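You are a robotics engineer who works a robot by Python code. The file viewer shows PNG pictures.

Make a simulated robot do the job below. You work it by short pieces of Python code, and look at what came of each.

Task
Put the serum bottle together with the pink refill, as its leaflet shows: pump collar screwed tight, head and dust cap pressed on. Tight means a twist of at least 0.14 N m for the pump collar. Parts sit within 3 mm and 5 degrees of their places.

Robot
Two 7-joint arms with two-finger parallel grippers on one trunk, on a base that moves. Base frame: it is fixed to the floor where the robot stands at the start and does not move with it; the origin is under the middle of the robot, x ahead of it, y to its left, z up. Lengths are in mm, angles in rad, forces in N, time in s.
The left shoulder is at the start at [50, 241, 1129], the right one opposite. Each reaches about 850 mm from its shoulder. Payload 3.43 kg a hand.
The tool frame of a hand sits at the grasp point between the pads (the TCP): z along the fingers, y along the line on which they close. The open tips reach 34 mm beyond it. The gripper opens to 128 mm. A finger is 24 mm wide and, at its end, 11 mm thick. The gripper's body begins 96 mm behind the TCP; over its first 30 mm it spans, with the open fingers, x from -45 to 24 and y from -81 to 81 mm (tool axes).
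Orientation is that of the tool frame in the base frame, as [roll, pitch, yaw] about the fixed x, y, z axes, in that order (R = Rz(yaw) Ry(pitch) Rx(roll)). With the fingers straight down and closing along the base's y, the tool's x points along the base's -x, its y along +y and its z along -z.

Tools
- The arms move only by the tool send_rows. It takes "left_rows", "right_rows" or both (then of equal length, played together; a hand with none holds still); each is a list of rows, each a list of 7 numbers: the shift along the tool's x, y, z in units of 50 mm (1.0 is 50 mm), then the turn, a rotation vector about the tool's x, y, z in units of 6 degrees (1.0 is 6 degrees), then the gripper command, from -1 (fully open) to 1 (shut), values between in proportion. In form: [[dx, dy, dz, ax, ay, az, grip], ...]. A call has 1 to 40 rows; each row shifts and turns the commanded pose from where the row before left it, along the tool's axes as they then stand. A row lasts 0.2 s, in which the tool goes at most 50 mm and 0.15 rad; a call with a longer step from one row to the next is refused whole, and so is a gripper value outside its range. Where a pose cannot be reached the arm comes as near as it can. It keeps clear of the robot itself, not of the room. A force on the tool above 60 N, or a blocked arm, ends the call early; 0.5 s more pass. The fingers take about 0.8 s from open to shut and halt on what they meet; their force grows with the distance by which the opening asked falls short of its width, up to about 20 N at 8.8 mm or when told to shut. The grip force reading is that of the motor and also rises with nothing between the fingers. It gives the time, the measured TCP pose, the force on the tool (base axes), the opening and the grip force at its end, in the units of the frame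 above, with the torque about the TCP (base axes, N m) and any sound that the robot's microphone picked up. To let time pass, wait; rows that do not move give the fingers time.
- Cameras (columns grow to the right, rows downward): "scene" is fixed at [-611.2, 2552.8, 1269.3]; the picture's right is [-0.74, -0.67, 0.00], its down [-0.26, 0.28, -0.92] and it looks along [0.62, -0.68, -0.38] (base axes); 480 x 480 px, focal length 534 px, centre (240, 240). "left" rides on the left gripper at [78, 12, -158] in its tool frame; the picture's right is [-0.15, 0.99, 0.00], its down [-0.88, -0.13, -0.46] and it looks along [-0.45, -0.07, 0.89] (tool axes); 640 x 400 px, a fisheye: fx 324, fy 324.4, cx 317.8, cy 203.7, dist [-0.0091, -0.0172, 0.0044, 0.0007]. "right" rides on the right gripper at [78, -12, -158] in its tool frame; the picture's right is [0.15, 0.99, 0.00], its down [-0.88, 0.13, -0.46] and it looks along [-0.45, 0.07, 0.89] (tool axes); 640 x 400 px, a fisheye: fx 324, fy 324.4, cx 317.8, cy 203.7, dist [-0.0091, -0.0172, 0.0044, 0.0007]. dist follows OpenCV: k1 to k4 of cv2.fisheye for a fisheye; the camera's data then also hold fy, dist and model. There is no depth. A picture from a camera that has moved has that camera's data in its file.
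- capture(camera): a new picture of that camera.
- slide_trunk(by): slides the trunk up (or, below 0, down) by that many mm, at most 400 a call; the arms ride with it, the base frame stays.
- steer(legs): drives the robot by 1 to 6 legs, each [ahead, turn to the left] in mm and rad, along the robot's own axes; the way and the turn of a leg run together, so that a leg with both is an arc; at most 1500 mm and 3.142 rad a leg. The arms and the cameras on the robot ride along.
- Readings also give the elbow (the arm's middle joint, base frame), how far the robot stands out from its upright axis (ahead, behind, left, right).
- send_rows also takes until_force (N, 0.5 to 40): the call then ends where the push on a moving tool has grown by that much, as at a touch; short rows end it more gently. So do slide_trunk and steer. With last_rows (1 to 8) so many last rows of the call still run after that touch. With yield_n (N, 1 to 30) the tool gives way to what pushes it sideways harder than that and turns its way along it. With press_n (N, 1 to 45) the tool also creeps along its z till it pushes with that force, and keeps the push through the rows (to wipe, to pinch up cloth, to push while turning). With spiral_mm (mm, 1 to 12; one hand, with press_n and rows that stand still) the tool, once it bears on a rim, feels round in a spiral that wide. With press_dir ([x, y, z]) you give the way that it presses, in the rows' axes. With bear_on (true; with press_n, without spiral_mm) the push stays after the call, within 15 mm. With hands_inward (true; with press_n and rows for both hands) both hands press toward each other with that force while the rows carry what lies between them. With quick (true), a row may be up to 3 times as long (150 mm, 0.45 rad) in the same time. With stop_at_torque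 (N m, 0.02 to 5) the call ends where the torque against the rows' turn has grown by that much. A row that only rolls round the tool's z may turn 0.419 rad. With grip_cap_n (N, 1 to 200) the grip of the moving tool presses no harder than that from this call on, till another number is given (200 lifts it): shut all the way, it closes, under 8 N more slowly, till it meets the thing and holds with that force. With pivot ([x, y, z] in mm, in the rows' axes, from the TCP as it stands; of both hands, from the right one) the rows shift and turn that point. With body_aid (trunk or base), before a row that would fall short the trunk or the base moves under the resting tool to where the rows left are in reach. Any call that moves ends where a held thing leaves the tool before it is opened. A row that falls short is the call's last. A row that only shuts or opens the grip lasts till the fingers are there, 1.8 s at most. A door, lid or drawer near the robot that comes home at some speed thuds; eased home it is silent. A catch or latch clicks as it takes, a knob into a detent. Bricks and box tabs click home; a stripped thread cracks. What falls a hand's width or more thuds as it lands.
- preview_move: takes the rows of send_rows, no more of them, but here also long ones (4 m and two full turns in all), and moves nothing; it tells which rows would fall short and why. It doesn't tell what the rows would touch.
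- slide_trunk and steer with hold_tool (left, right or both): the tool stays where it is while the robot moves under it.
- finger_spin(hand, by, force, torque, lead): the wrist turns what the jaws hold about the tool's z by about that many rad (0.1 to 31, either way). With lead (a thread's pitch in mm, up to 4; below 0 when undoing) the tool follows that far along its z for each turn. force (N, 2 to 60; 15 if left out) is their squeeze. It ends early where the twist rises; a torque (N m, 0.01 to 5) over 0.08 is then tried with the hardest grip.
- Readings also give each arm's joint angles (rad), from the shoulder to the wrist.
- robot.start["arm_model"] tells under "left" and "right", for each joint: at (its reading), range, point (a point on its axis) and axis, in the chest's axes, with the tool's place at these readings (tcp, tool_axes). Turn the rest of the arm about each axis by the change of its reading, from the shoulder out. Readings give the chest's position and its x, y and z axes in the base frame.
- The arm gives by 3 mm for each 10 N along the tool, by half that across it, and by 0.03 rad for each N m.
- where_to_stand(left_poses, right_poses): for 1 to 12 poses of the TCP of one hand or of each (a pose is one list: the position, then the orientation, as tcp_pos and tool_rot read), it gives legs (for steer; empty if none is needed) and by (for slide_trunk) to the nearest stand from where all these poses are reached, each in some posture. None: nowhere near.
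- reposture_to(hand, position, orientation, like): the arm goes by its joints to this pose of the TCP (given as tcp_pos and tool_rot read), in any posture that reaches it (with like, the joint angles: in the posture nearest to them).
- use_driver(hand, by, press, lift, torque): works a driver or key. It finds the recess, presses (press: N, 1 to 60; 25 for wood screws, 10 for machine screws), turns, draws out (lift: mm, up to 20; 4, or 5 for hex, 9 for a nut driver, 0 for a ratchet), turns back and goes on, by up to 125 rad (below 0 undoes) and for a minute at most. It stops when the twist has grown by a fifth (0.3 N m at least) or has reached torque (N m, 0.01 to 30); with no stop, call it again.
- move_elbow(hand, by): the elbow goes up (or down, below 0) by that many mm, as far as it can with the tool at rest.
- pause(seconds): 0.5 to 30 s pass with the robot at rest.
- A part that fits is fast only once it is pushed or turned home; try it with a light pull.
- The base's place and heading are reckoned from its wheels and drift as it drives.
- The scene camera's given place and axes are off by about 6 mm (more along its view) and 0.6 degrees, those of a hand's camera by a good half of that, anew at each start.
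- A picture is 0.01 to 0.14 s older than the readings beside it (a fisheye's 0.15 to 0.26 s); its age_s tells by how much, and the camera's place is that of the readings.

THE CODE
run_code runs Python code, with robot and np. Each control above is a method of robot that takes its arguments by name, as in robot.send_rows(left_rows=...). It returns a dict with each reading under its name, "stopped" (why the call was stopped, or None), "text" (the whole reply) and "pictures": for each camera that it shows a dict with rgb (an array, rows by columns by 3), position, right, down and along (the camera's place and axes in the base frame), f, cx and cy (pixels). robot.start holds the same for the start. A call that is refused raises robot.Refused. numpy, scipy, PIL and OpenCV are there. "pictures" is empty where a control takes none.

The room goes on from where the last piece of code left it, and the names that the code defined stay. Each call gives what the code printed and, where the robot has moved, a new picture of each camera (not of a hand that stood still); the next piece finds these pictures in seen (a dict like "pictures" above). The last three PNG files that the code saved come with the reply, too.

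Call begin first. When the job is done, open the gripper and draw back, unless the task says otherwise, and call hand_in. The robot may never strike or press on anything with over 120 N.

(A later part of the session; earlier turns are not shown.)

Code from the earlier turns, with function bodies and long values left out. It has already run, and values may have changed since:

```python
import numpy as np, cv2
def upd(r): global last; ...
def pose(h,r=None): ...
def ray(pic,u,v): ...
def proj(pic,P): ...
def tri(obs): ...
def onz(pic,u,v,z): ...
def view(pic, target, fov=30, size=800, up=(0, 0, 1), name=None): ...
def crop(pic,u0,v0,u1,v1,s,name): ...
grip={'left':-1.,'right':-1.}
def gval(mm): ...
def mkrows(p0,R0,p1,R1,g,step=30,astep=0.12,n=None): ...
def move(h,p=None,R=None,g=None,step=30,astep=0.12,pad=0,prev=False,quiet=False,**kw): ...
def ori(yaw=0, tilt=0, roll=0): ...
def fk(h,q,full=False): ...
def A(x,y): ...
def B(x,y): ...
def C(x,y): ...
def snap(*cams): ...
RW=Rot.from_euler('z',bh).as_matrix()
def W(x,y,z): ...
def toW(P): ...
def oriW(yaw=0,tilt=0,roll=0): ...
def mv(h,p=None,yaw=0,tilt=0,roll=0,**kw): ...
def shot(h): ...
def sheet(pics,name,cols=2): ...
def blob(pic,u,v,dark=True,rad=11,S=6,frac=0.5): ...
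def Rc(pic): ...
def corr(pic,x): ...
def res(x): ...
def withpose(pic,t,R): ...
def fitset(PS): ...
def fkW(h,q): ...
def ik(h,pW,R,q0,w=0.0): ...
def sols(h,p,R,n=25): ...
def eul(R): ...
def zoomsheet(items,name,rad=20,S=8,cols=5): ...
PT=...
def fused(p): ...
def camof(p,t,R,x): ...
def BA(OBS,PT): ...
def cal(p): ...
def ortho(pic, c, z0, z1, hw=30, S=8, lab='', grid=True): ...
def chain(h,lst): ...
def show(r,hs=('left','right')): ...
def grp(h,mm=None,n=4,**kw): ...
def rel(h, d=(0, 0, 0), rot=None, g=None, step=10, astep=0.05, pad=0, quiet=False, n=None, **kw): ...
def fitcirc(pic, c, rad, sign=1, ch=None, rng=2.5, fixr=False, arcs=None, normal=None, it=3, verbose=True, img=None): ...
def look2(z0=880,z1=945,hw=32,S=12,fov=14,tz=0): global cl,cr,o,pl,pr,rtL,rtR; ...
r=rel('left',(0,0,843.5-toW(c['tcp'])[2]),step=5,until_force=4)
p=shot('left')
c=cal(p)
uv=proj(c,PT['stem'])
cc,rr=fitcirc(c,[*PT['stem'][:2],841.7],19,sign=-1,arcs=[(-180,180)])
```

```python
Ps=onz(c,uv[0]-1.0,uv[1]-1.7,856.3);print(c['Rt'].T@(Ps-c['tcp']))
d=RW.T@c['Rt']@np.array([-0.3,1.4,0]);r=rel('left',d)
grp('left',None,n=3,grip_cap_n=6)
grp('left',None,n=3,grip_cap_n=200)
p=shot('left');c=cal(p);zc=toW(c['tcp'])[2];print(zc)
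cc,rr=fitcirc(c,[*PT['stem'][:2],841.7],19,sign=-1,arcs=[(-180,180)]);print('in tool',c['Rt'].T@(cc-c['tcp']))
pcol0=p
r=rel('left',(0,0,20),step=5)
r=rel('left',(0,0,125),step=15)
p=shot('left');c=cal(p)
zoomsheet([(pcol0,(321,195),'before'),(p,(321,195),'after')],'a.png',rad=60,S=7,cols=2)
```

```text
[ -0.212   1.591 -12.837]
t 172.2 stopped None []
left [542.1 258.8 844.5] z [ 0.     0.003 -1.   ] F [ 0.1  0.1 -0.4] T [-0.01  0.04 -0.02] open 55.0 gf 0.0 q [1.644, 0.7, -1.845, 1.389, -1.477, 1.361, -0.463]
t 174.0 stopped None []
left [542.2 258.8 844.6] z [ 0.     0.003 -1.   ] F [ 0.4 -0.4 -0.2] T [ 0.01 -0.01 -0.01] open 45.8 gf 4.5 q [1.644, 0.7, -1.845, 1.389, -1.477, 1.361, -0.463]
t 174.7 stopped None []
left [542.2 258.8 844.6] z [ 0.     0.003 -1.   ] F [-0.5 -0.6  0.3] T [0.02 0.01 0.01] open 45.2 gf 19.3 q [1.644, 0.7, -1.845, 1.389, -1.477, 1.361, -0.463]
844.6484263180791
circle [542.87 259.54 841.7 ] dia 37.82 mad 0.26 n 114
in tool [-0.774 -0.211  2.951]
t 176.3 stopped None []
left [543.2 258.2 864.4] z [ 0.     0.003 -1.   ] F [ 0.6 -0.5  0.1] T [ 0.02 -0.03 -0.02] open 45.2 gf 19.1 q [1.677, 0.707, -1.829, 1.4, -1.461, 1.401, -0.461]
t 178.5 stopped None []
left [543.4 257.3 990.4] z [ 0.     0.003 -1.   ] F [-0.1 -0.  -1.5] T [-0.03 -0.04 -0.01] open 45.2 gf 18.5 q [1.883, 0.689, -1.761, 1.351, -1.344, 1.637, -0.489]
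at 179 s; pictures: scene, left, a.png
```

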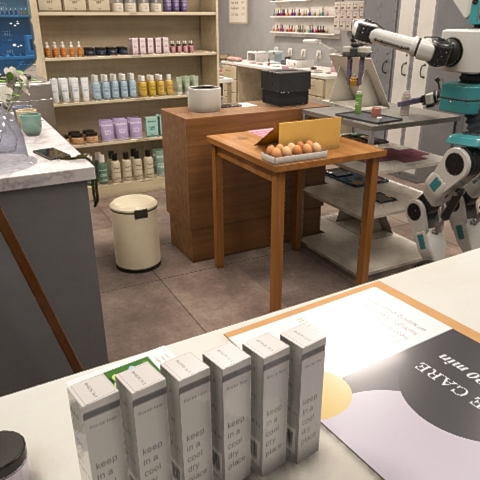

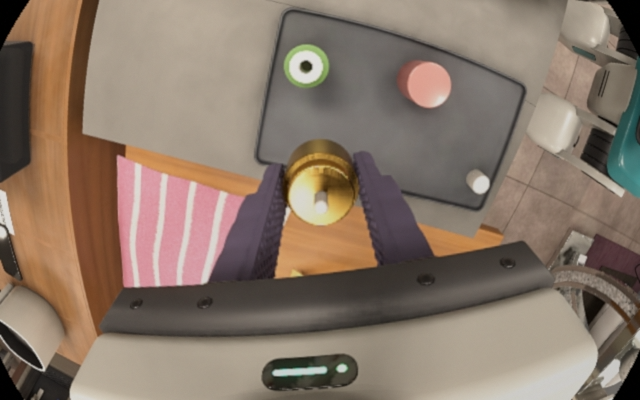

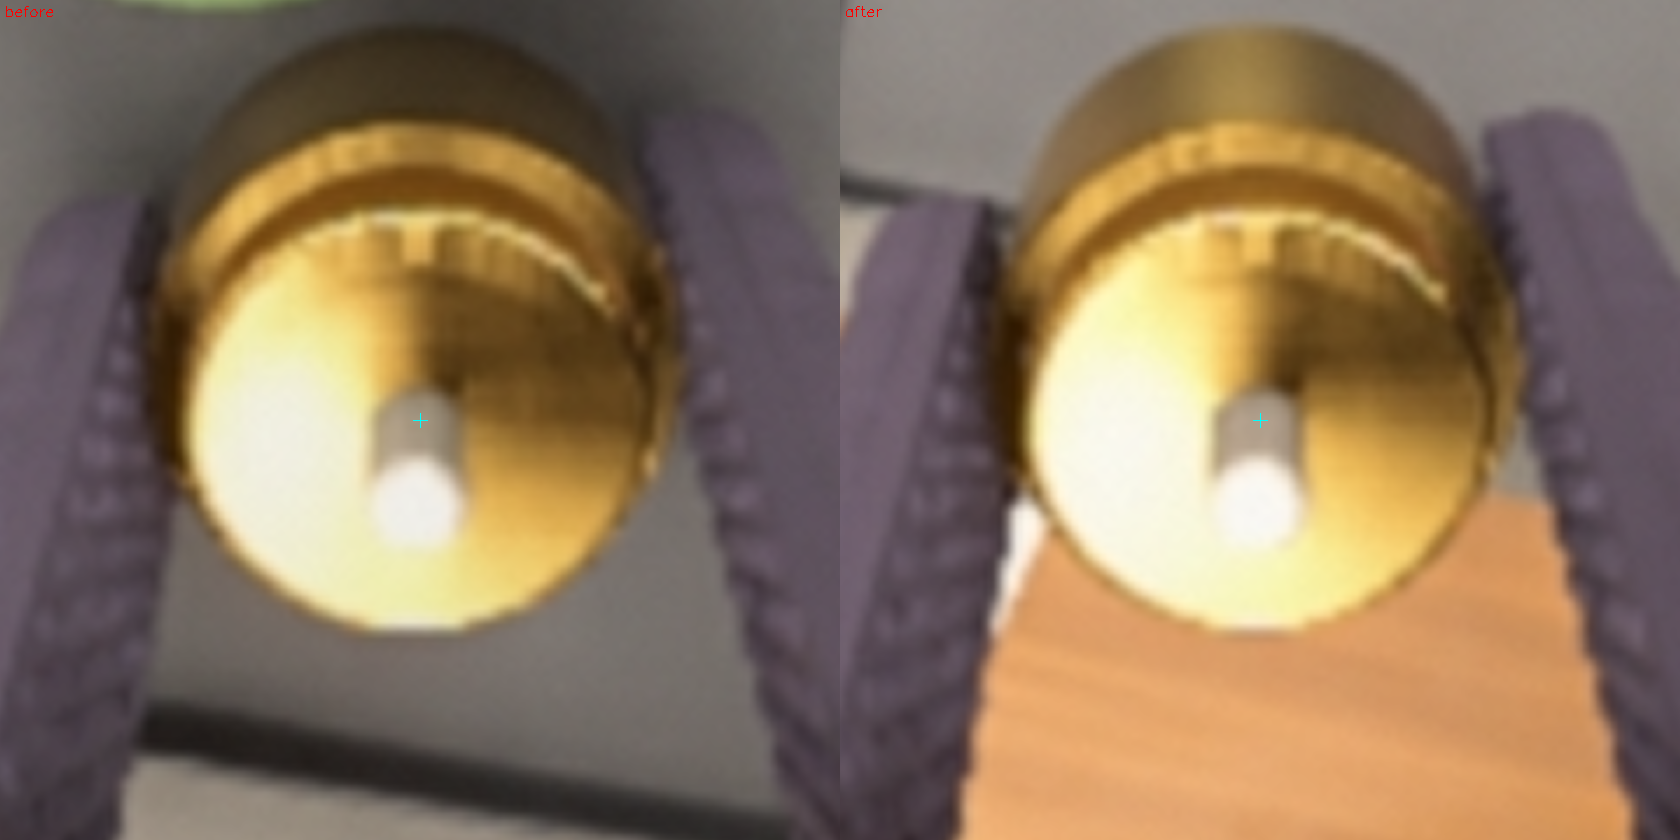

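```python
r=mv('left',(449,-4.2,990),120,0,step=20)
r=mv('left',(449,-4.2,966),120,0,step=6)
look2(885,965,S=10,fov=18,tz=10);import shutil;shutil.copy('a.png','b.png')
r=mv('left',(449,-4.2,966),205,0,astep=0.12)
look2(885,965,S=10,fov=18,tz=10)
```

```text
t 182.2 stopped None []
left [450.7  -4.4 989.4] z [-0. -0. -1.] F [ 0.4  0.4 -0.7] T [-0.04 -0.05  0.01] open 45.2 gf 19.4 q [1.902, 0.185, -1.686, 1.482, -1.243, 1.552, 0.227]
t 183.3 stopped None []
left [449.4  -3.1 965.5] z [-0. -0. -1.] F [0.9 0.4 0.2] T [ 0.   -0.04 -0.02] open 45.2 gf 18.6 q [1.868, 0.192, -1.71, 1.511, -1.276, 1.51, 0.243]
left view px/mm 11.13 left centre col 1040 tcp [449.57  -3.39 965.75] rtR [ 0.386 -0.922  0.   ] rtL [0.916 0.402 0.   ]
t 187.4 stopped None []
left [449.3  -4.6 964.9] z [-0.001 -0.001 -1.   ] F [-0.3 -0.4 -0.9] T [-0.03 -0.    0.  ] open 45.2 gf 19.5 q [1.969, 0.168, -1.843, 1.511, -1.161, 1.405, 1.691]
left view px/mm 11.11 left centre col 1040 tcp [449.26  -4.57 965.84] rtR [ 0.386 -0.922  0.   ] rtL [-0.299  0.954  0.   ]
at 188 s; pictures: scene, left, b.png, a.png
```

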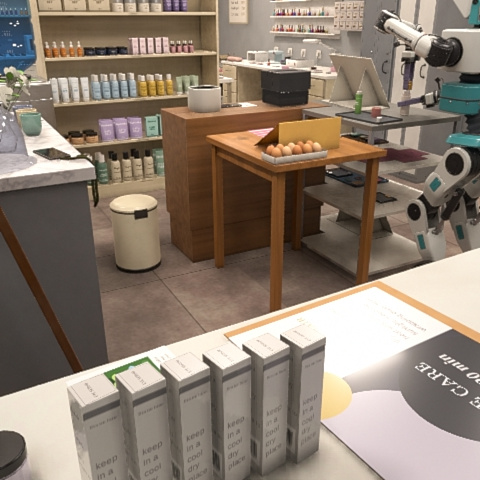

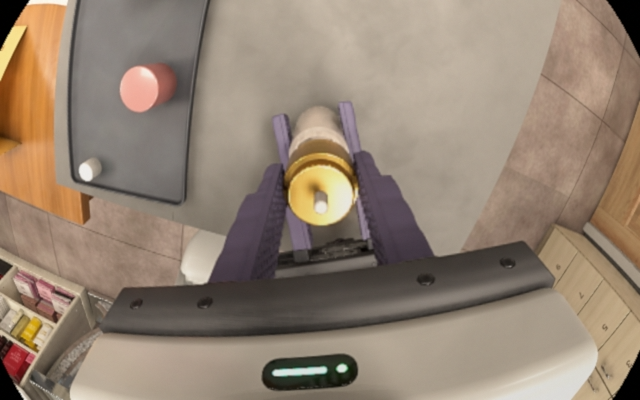

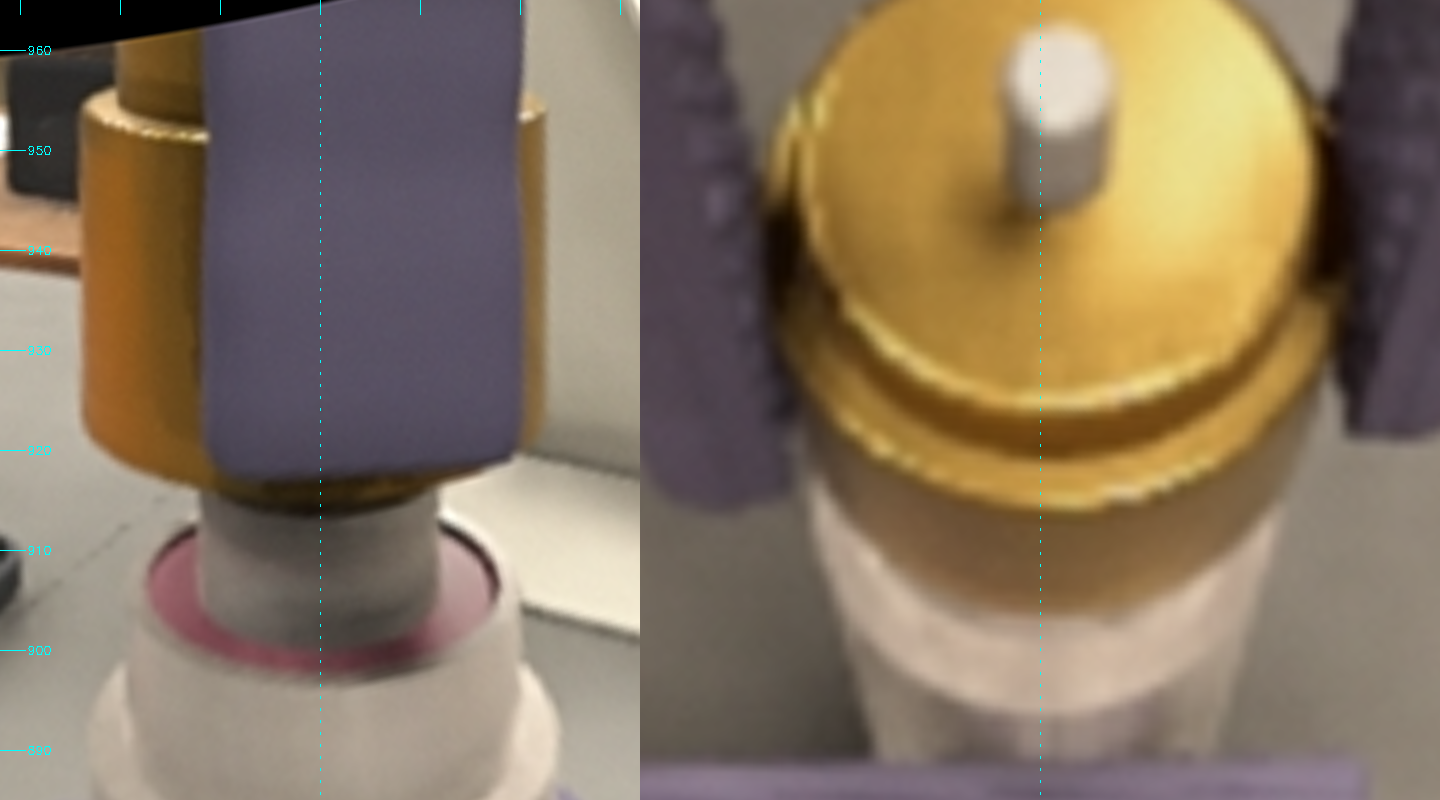

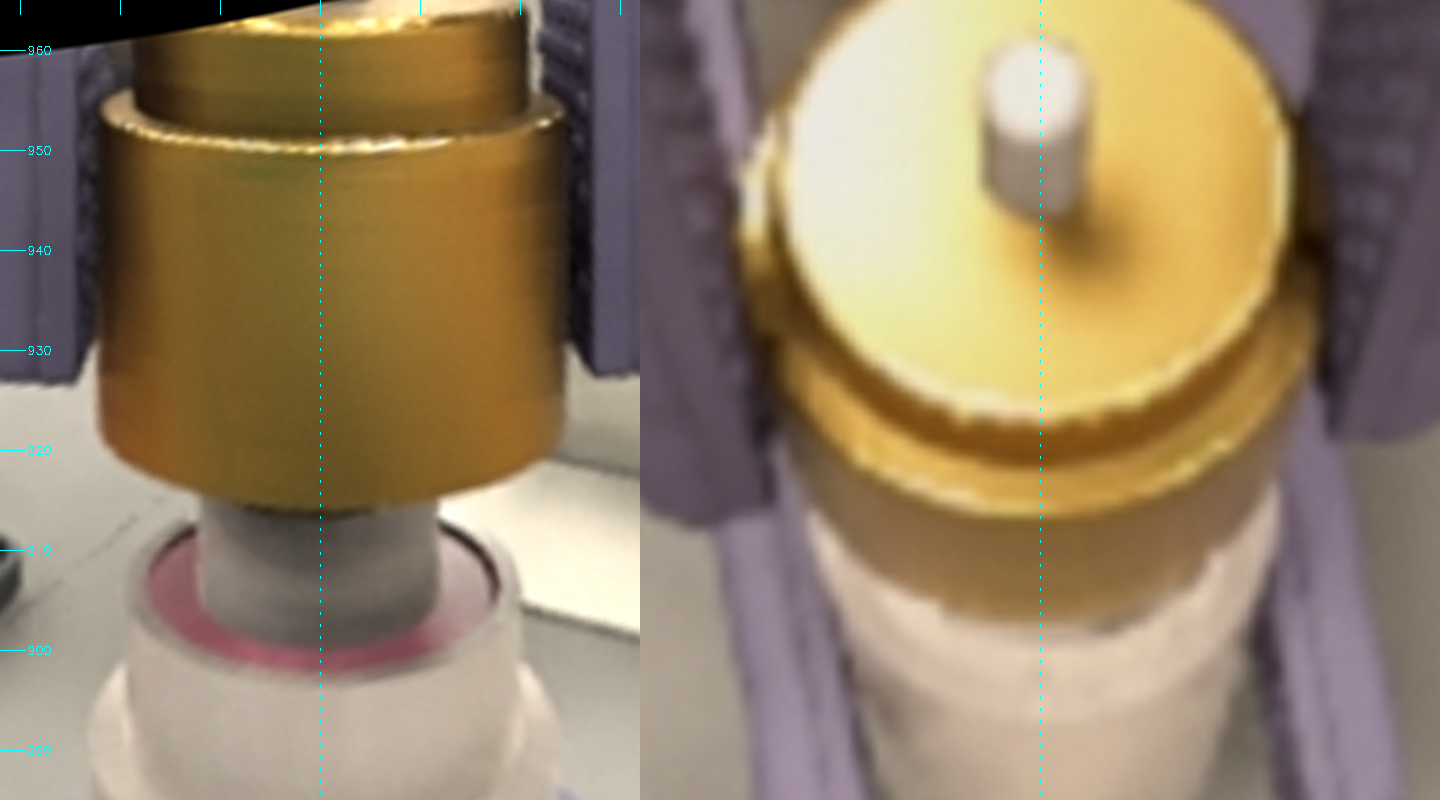

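```python
r=mv('left',(449,-4.2,966),255,0,astep=0.12)
r=rel('left',(0,0,-12),step=2,until_force=3)
look2(885,965,S=10,fov=18,tz=0)
```

```text
t 190.3 stopped None []
left [448.4  -4.1 968.1] z [ 0.002 -0.004 -1.   ] F [-0.1  0.3  0.2] T [-0.01  0.02 -0.03] open 45.2 gf 19.3 q [2.059, 0.141, -1.957, 1.518, -1.058, 1.318, 2.527]
t 191.8 stopped None []
left [447.8  -3.5 954.9] z [ 0.002 -0.004 -1.   ] F [-0.6  1.8 -0.8] T [ 0.01 -0.02  0.02] open 45.2 gf 19.8 q [2.042, 0.14, -1.969, 1.529, -1.073, 1.295, 2.531]
left view px/mm 11.11 left centre col 1040 tcp [447.93  -3.72 956.05] rtR [ 0.386 -0.922  0.   ] rtL [-0.932  0.363  0.   ]
at 193 s; pictures: scene, left, a.png
```

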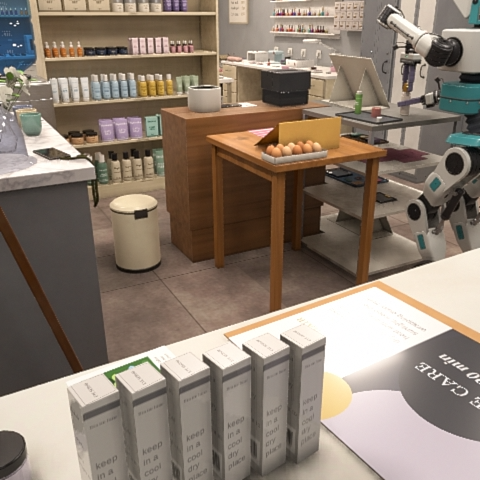

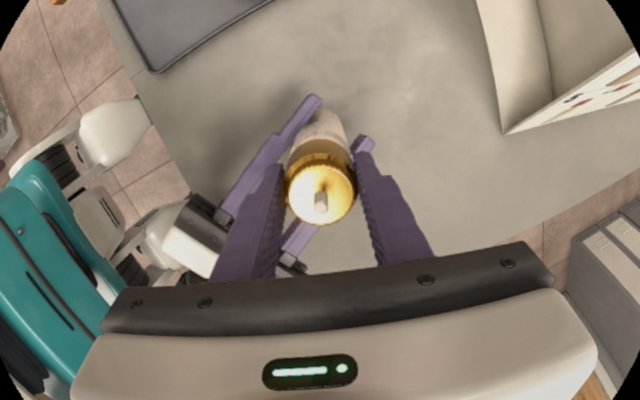

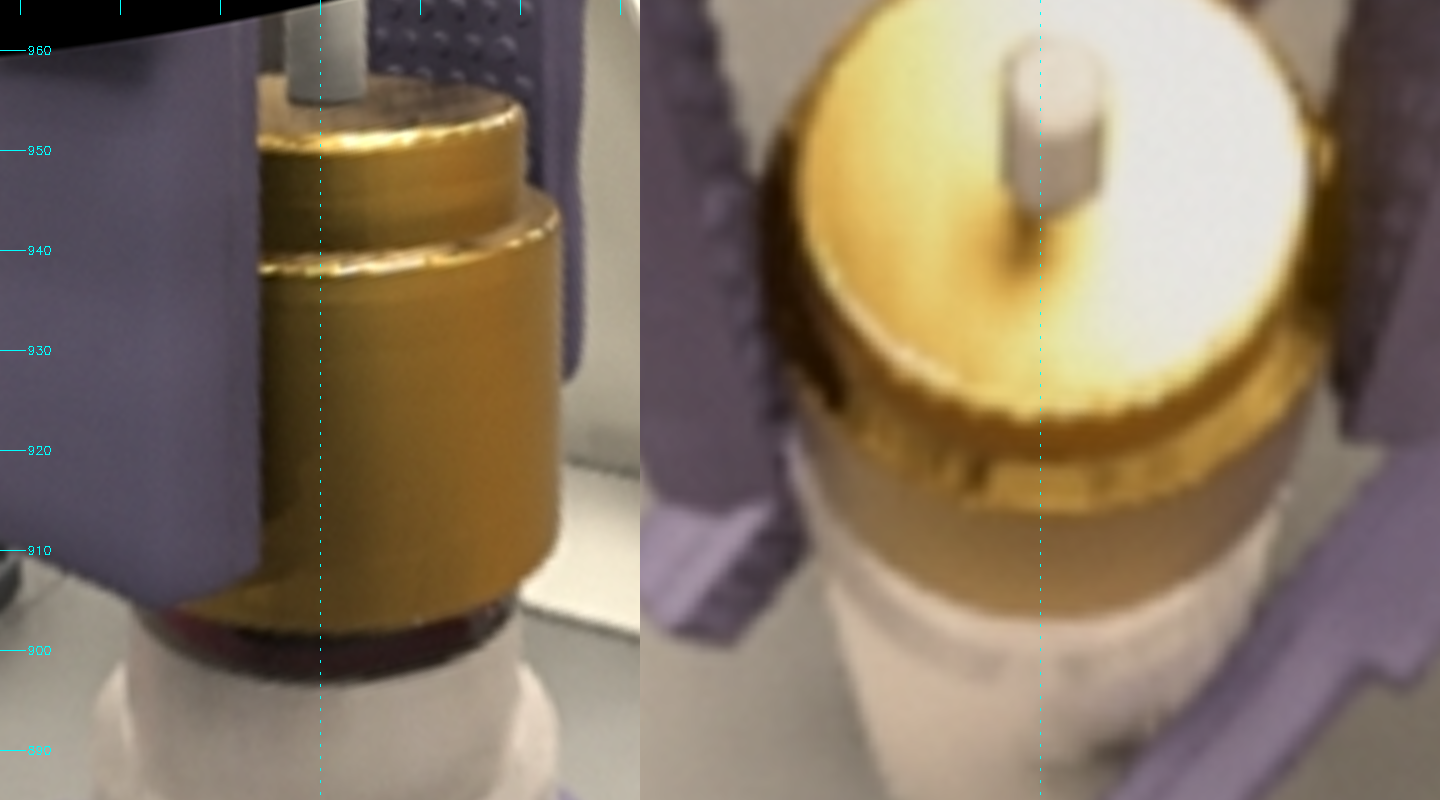

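```python
r=upd(robot.pause(seconds=1));show(r)
r=rel('left',(0,0,-18),step=1,until_force=4)
r=upd(robot.pause(seconds=1));show(r)
look2(880,960,S=10,fov=18,tz=0)
```

```text
t 193.8 stopped None []
left [447.9  -3.5 955.1] z [ 0.002 -0.004 -1.   ] F [ 0.2 -0.7  0. ] T [ 0.   -0.01 -0.02] open 45.2 gf 18.9 q [2.042, 0.14, -1.969, 1.529, -1.073, 1.297, 2.531]
right [445.4  -5.1 862.1] z [ 0.857  0.448 -0.256] F [0.3 0.3 0.4] T [ 0.03 -0.02  0.02] open 45.0 gf 19.7 q [0.124, 0.454, -0.925, 2.204, -0.445, -0.819, -2.33]
t 196.4 stopped stopped in row 10 (left hand): the force on the tool changed by as much as was asked; the commanded pose now lies on the row's line, as far along as the tool got ["stopped in row 10 (left hand): the force on the tool changed by as much as was asked; the commanded pose now lies on the row's line, as far along as the tool got"]
left [448.1  -5.1 949. ] z [ 0.002 -0.002 -1.   ] F [-0.3  1.4  0.2] T [ 0.03 -0.02  0.02] open 45.2 gf 19.3 q [2.032, 0.136, -1.977, 1.532, -1.084, 1.283, 2.536]
t 197.4 stopped None []
left [448.2  -5.  949. ] z [ 0.002 -0.004 -1.   ] F [0.  0.8 0.5] T [ 0.01  0.01 -0.01] open 45.2 gf 19.2 q [2.032, 0.136, -1.977, 1.532, -1.084, 1.283, 2.536]
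right [445.4  -5.1 862.1] z [ 0.857  0.448 -0.256] F [-0.2 -0.7  0.6] T [ 0.01 -0.02  0.01] open 45.0 gf 19.4 q [0.124, 0.454, -0.925, 2.204, -0.445, -0.819, -2.33]
left view px/mm 11.48 left centre col 1040 tcp [448.8   -5.21 948.64] rtR [ 0.386 -0.922  0.   ] rtL [-0.925  0.38   0.   ]
at 198 s; pictures: scene, left, a.png
```

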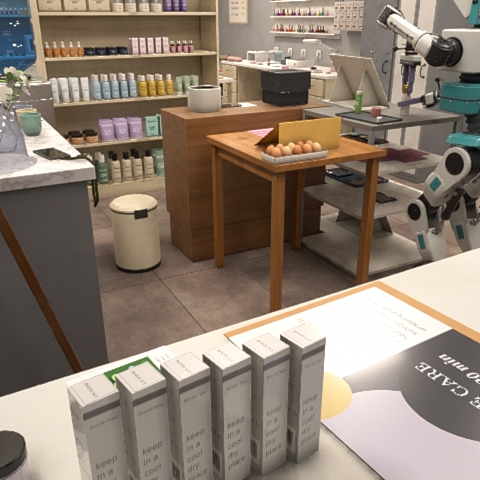

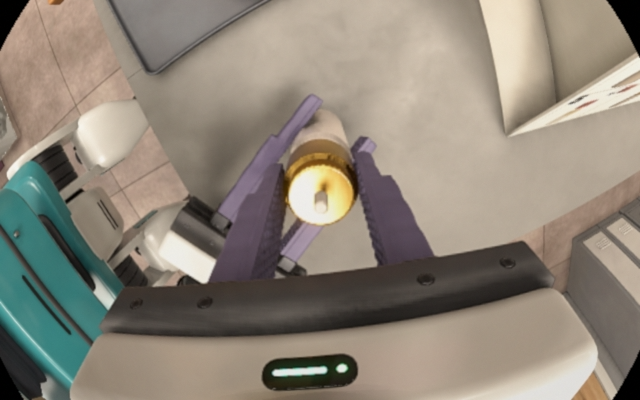

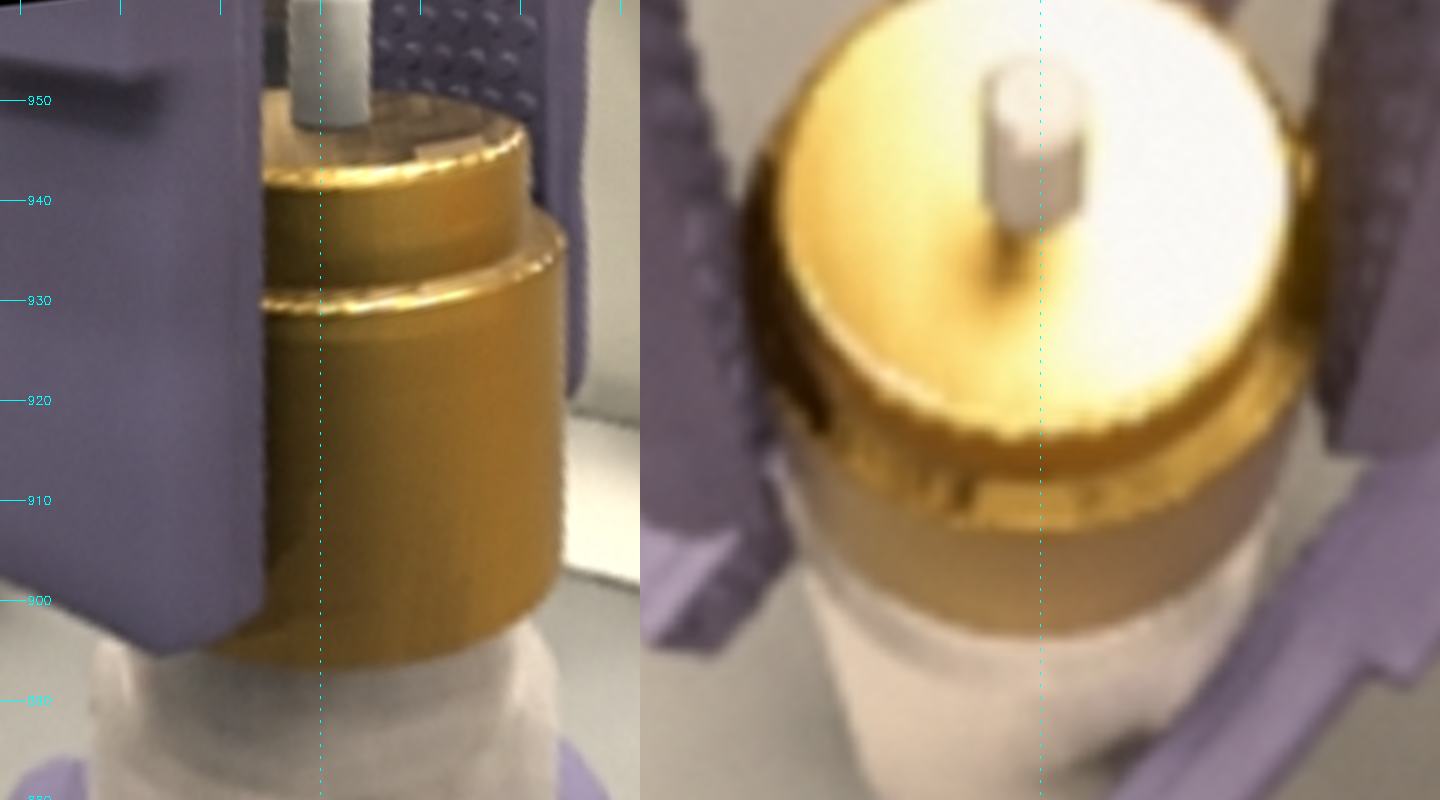

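```python
fw=np.cross([0,0,1],rtR)
d=RW.T@(-0.8*rtR+0.2*fw)
r=rel('left',(0,0,2))
r=rel('left',(d[0],d[1],0))
r=rel('left',(0,0,-16),step=0.8,until_force=4)
r=upd(robot.pause(seconds=1));show(r)
look2(880,960,S=10,fov=18,tz=0)
```

```text
t 198.9 stopped None []
left [447.8  -3.9 951.9] z [ 0.002 -0.004 -1.   ] F [ 0.2 -0.6 -0.3] T [ 0.01  0.   -0.02] open 45.2 gf 18.8 q [2.033, 0.138, -1.974, 1.532, -1.08, 1.286, 2.536]
t 199.4 stopped None []
left [448.2  -4.  950.2] z [ 0.002 -0.004 -1.   ] F [-0.5 -0.1 -0.9] T [ 0.02 -0.    0.02] open 45.2 gf 19.4 q [2.033, 0.14, -1.976, 1.532, -1.082, 1.286, 2.532]
t 202.3 stopped stopped in row 12 (left hand): the force on the tool changed by as much as was asked; the commanded pose now lies on the row's line, as far along as the tool got ["stopped in row 12 (left hand): the force on the tool changed by as much as was asked; the commanded pose now lies on the row's line, as far along as the tool got"]
left [448.2  -4.7 945.2] z [ 0.002 -0.004 -1.   ] F [ 0.4 -0.3  0.2] T [-0.05  0.03 -0.02] open 45.2 gf 18.8 q [2.025, 0.14, -1.981, 1.536, -1.091, 1.276, 2.536]
t 203.3 stopped None []
left [448.2  -4.7 945.1] z [ 0.002 -0.004 -1.   ] F [ 0.7 -0.8  0.1] T [-0.01  0.05  0.  ] open 45.2 gf 18.8 q [2.025, 0.14, -1.981, 1.536, -1.089, 1.276, 2.536]
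right [445.2  -4.9 862.1] z [ 0.855  0.449 -0.259] F [-0.7  1.1 -0.1] T [ 0.01  0.   -0.01] open 44.9 gf 19.1 q [0.126, 0.454, -0.925, 2.204, -0.445, -0.82, -2.332]
left view px/mm 11.66 left centre col 1040 tcp [448.1   -4.05 944.64] rtR [ 0.385 -0.923  0.   ] rtL [-0.93   0.368  0.   ]
at 204 s; pictures: scene, left, a.png
```

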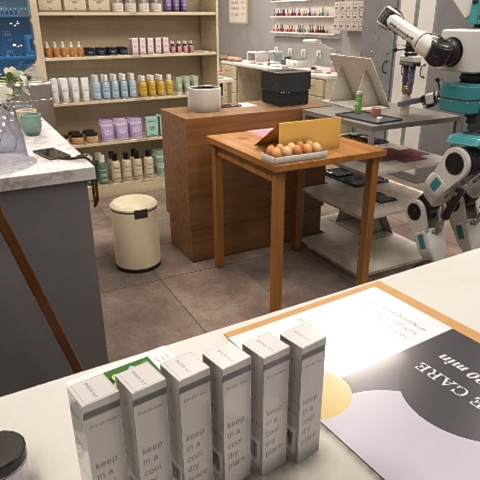

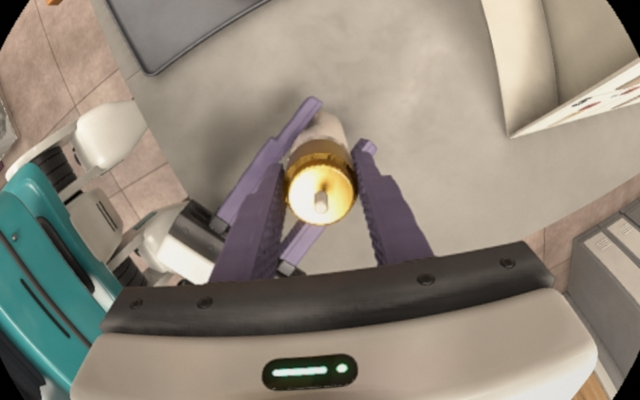

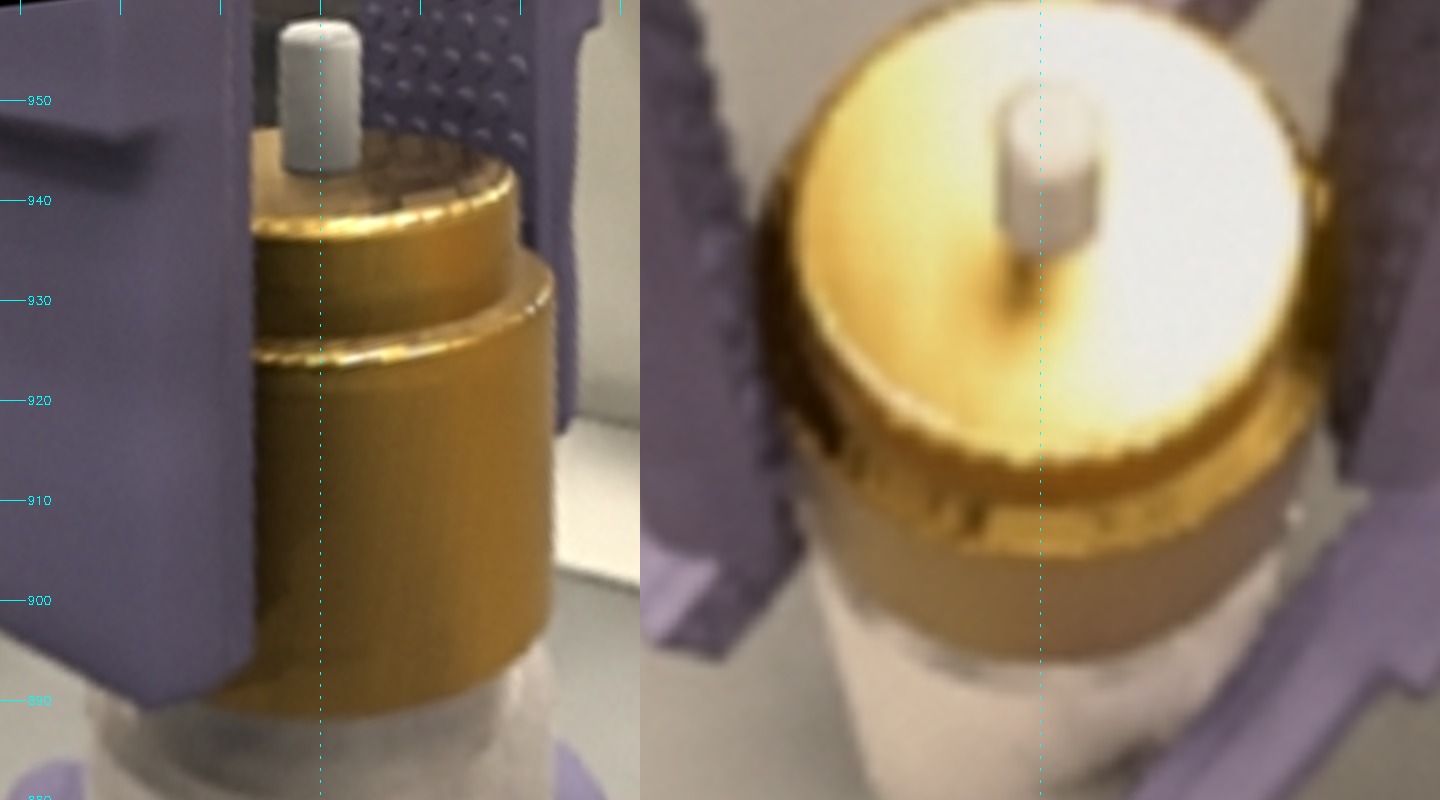

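```python
def turn(deg,per=5,**kw):
    n=int(np.ceil(abs(deg)/per));rows=[[0,0,0,0,0,deg/n/6,grip['left']]]*n
    r=upd(robot.send_rows(left_rows=rows,**kw));show(r)
    p,R=pose('left');x=RW.T@R[:,0];print('yaw',round(np.degrees(np.arctan2(-x[1],-x[0])),1));return r
r=turn(90,press_n=4,stop_at_torque=0.1)
r=upd(robot.pause(seconds=1));show(r)
look2(880,960,S=10,fov=18,tz=0)
```

```text
t 208.4 stopped None []
left [448.   -4.7 944.3] z [ 0.007 -0.002 -1.   ] F [ 0.9 -0.6  2.7] T [-0.08  0.01  0.  ] open 45.2 gf 19.2 q [1.888, 0.182, -1.81, 1.538, -1.255, 1.408, 1.031]
right [444.9  -4.9 862.2] z [ 0.857  0.448 -0.255] F [-1.9  0.7  0.7] T [-0.08 -0.07 -0.05] open 44.9 gf 18.7 q [0.124, 0.452, -0.925, 2.204, -0.449, -0.82, -2.332]
yaw 165.2
t 209.4 stopped None []
left [448.1  -4.7 944.3] z [ 0.007 -0.002 -1.   ] F [ 2.6 -2.2  2.5] T [-0.03 -0.04  0.04] open 45.2 gf 18.8 q [1.888, 0.182, -1.81, 1.536, -1.253, 1.408, 1.031]
right [445.1  -4.9 862.2] z [ 0.857  0.447 -0.256] F [-1.4  1.5  0.2] T [-0.05 -0.04 -0.01] open 44.9 gf 19.3 q [0.124, 0.454, -0.927, 2.204, -0.449, -0.82, -2.332]
left view px/mm 11.68 left centre col 1040 tcp [448.44  -4.28 944.18] rtR [ 0.381 -0.924  0.   ] rtL [0.379 0.925 0.   ]
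at 210 s; pictures: scene, left, a.png
```

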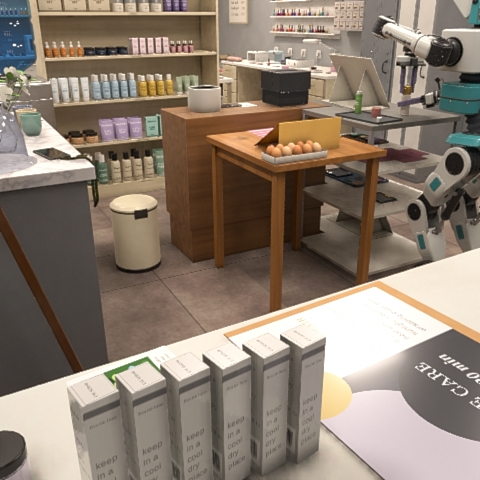

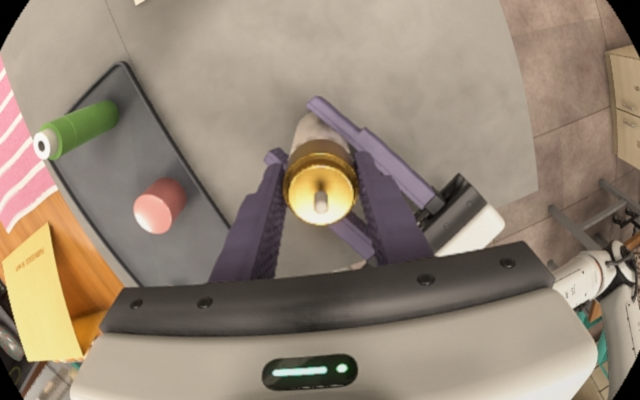

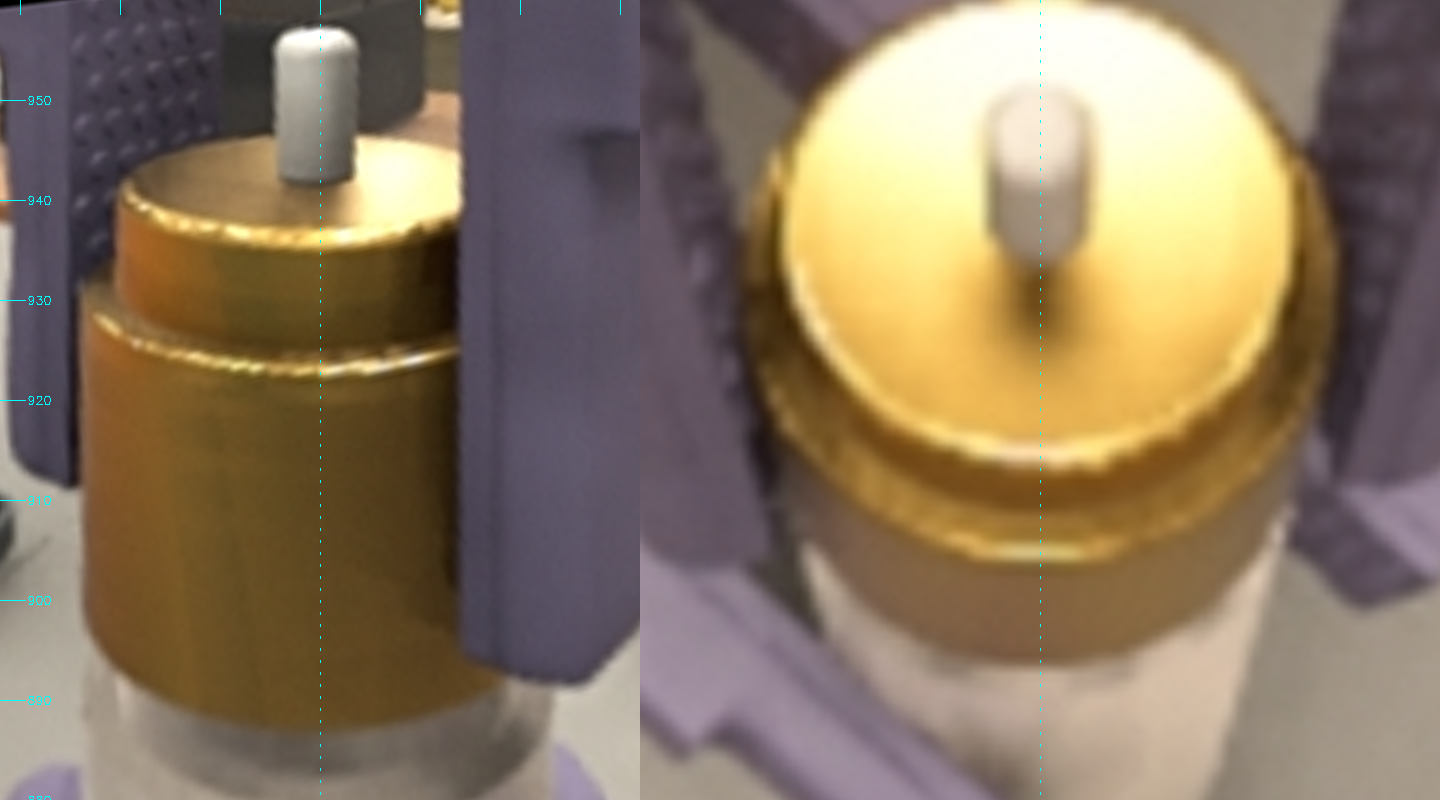

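```python
r=rel('left',(0.5,-0.4,0))
r=turn(110,press_n=4,stop_at_torque=0.1)
r=upd(robot.pause(seconds=1));show(r)
look2(880,960,S=10,fov=18,tz=0);shutil.copy('a.png','b.png')
if not r['stopped']:
    r=turn(110,press_n=4,stop_at_torque=0.1)
    r=upd(robot.pause(seconds=1));show(r)
    look2(880,960,S=10,fov=18,tz=0)
```

```text
t 210.8 stopped None []
left [448.2  -4.8 944.3] z [ 0.006 -0.002 -1.   ] F [ 0.7 -0.9  3.5] T [ 0.02  0.02 -0.01] open 45.2 gf 18.6 q [1.887, 0.182, -1.81, 1.534, -1.253, 1.41, 1.03]
t 215.7 stopped None []
left [448.5  -5.  942.8] z [-0.    -0.001 -1.   ] F [ 1.  -1.4  5. ] T [-0.02 -0.05  0.01] open 45.2 gf 19.2 q [1.765, 0.201, -1.66, 1.534, -1.381, 1.527, -0.859]
right [445.2  -4.9 862.1] z [ 0.855  0.449 -0.258] F [0.6 1.  0.6] T [-0.04  0.16 -0.03] open 44.9 gf 19.6 q [0.127, 0.452, -0.925, 2.204, -0.442, -0.826, -2.334]
yaw 55.2
t 216.7 stopped None []
left [448.4  -4.7 942.8] z [ 0.004 -0.003 -1.   ] F [ 0.1 -2.7  4.6] T [-0.04  0.01  0.03] open 45.2 gf 19.0 q [1.765, 0.202, -1.658, 1.536, -1.381, 1.525, -0.86]
right [445.2  -4.8 862.1] z [ 0.855  0.449 -0.26 ] F [1.5 0.8 0.6] T [-0.06  0.11 -0.02] open 44.9 gf 19.2 q [0.127, 0.452, -0.927, 2.204, -0.44, -0.826, -2.334]
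left view px/mm 11.78 left centre col 1040 tcp [448.2   -4.18 942.08] rtR [ 0.386 -0.922  0.   ] rtL [ 0.731 -0.682  0.   ]
t 222.5 stopped None []
left [446.9  -3.8 942.8] z [-0.    -0.003 -1.   ] F [ 0.4 -0.2  3.4] T [ 0.02 -0.    0.04] open 45.2 gf 18.8 q [1.686, 0.208, -1.564, 1.539, -1.461, 1.602, -2.766]
right [445.2  -4.9 862.1] z [ 0.857  0.447 -0.257] F [ 0.4 -0.6  0.7] T [ 0.06  0.01 -0.06] open 44.9 gf 19.6 q [0.126, 0.452, -0.925, 2.204, -0.445, -0.822, -2.332]
yaw -54.8
t 223.5 stopped None []
left [446.9  -3.7 942.8] z [-0.    -0.003 -1.   ] F [0.2 0.5 4.5] T [-0.04 -0.04  0.03] open 45.2 gf 19.2 q [1.686, 0.208, -1.564, 1.539, -1.461, 1.602, -2.766]
right [445.1  -4.9 862.1] z [ 0.856  0.449 -0.257] F [-0.3  0.4 -0.1] T [-0.01  0.07 -0.05] open 44.9 gf 19.1 q [0.126, 0.452, -0.925, 2.204, -0.443, -0.822, -2.332]
left view px/mm 11.71 left centre col 1040 tcp [447.67  -3.46 943.09] rtR [ 0.387 -0.922  0.   ] rtL [-0.881 -0.473  0.   ]
at 224 s; pictures: scene, left, b.png, a.png
```

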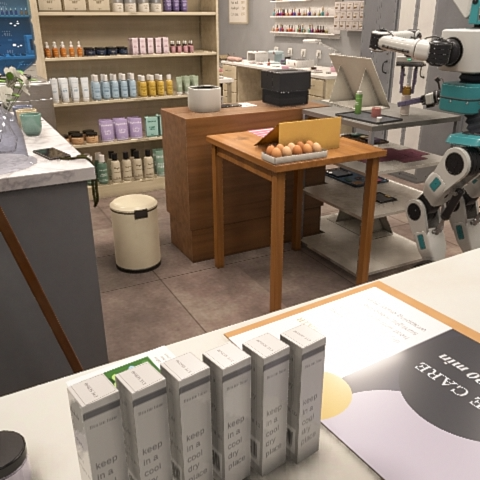

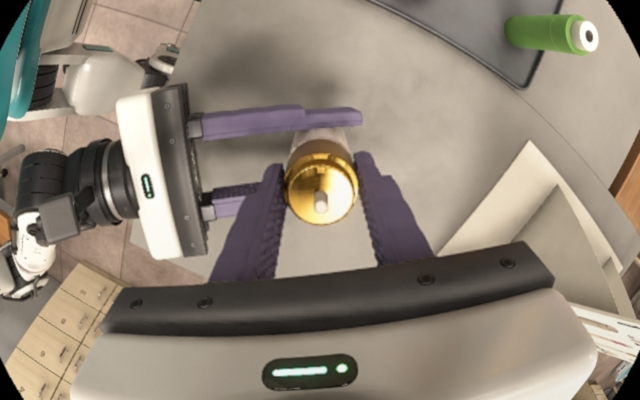

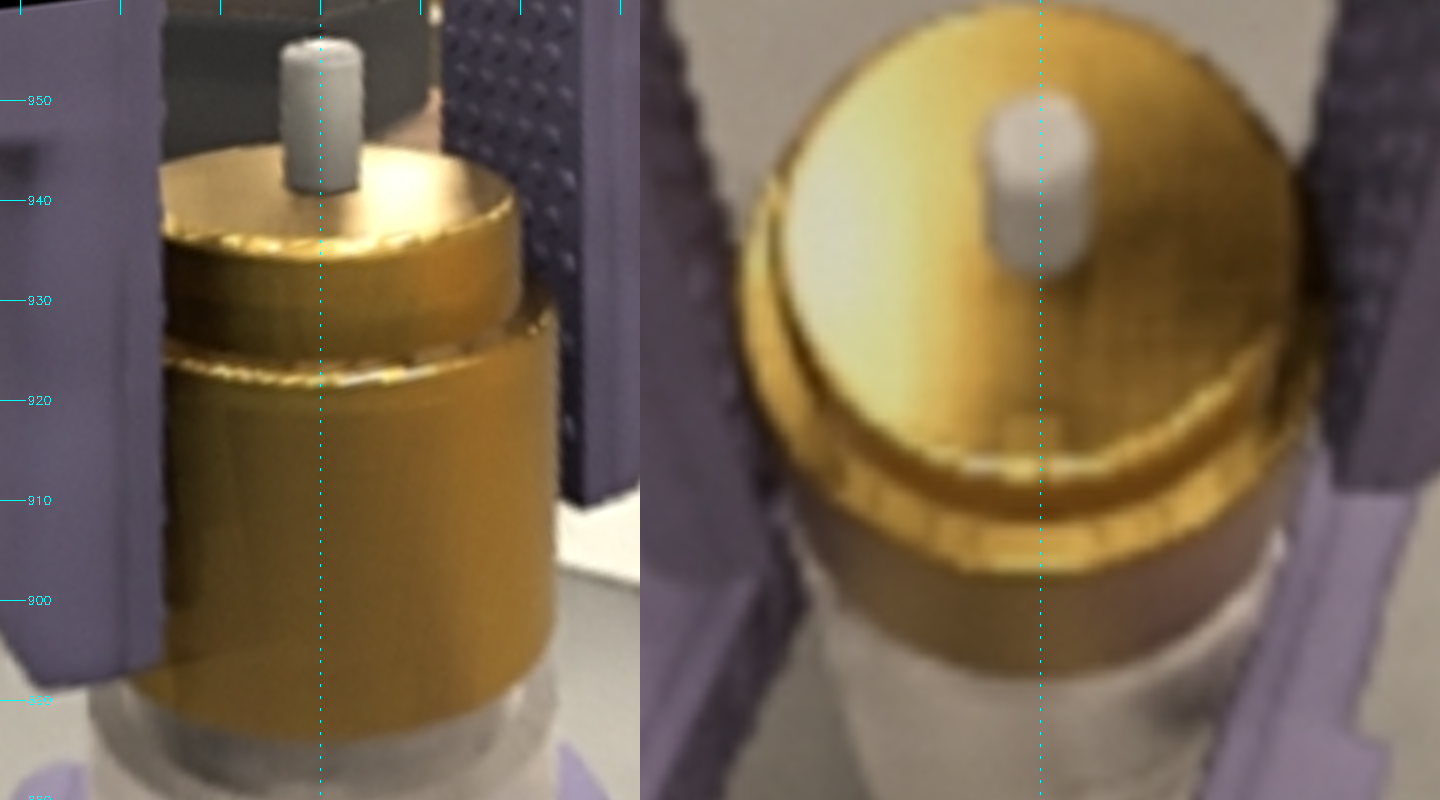

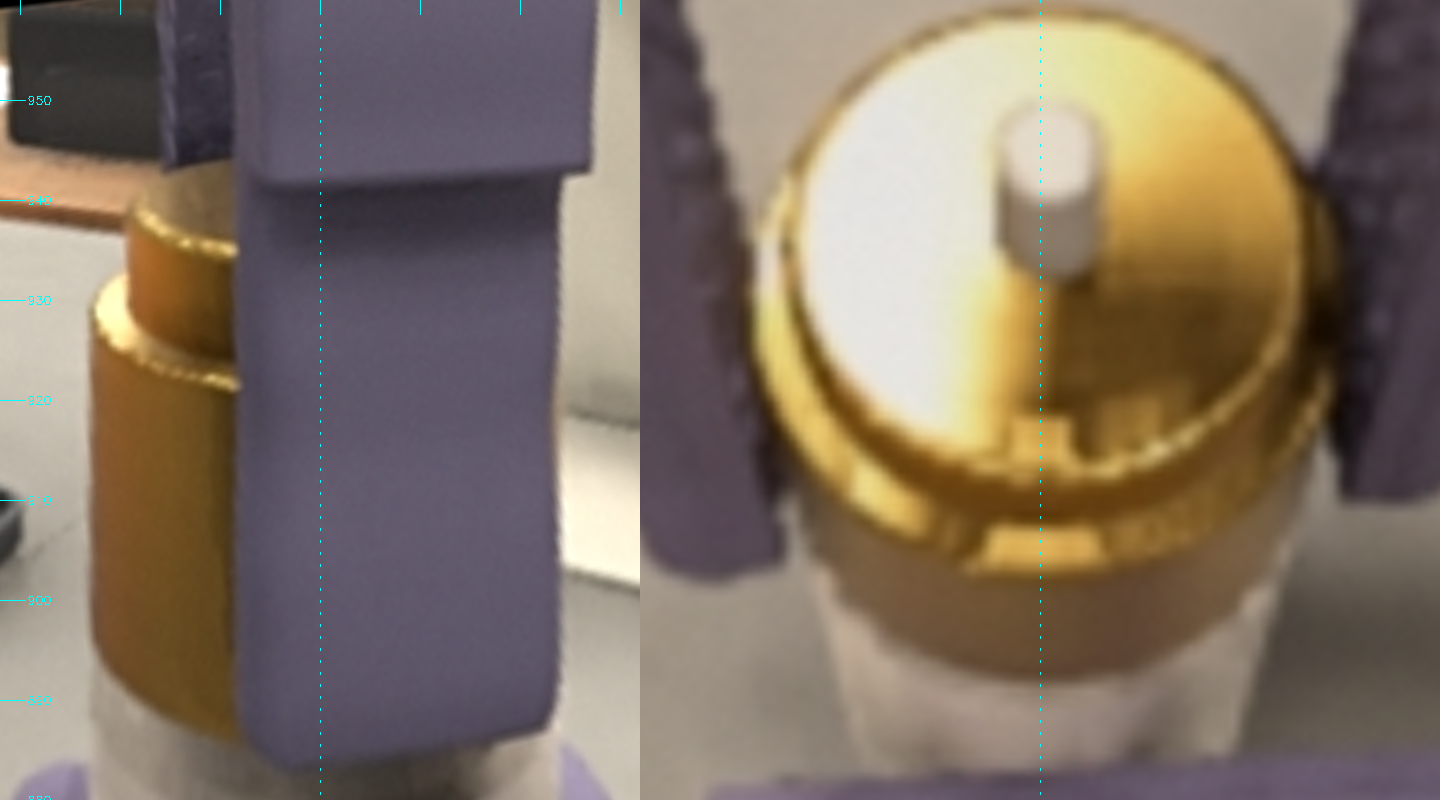

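```python
grp('left',57,n=3)
rows=[[0,0,0,0,0,-305/22/6,grip['left']]]*22
r=upd(robot.send_rows(left_rows=rows));show(r)
look2(880,960,S=10,fov=18,tz=0)
```

```text
t 225.4 stopped None []
left [448.5  -3.6 939.9] z [ 0.002 -0.004 -1.   ] F [-0.1  0.1 -0.9] T [ 0.01  0.01 -0.01] open 56.9 gf 0.2 q [1.684, 0.206, -1.566, 1.538, -1.463, 1.599, -2.768]
t 230.2 stopped None []
left [448.5  -3.5 939.8] z [ 0.002 -0.003 -1.   ] F [ 0.8 -0.1 -0.1] T [-0.03 -0.01  0.01] open 56.9 gf 0.1 q [1.925, 0.173, -1.866, 1.538, -1.208, 1.363, 2.503]
right [445.2  -5.  862.1] z [ 0.856  0.449 -0.257] F [ 0.3 -0.1  1. ] T [-0.01  0.04  0.03] open 44.9 gf 19.4 q [0.127, 0.454, -0.925, 2.208, -0.44, -0.826, -2.334]
left view px/mm 11.89 left centre col 1040 tcp [448.94  -3.97 939.99] rtR [ 0.389 -0.921  0.   ] rtL [-0.893  0.45   0.   ]
at 231 s; pictures: scene, left, a.png
```

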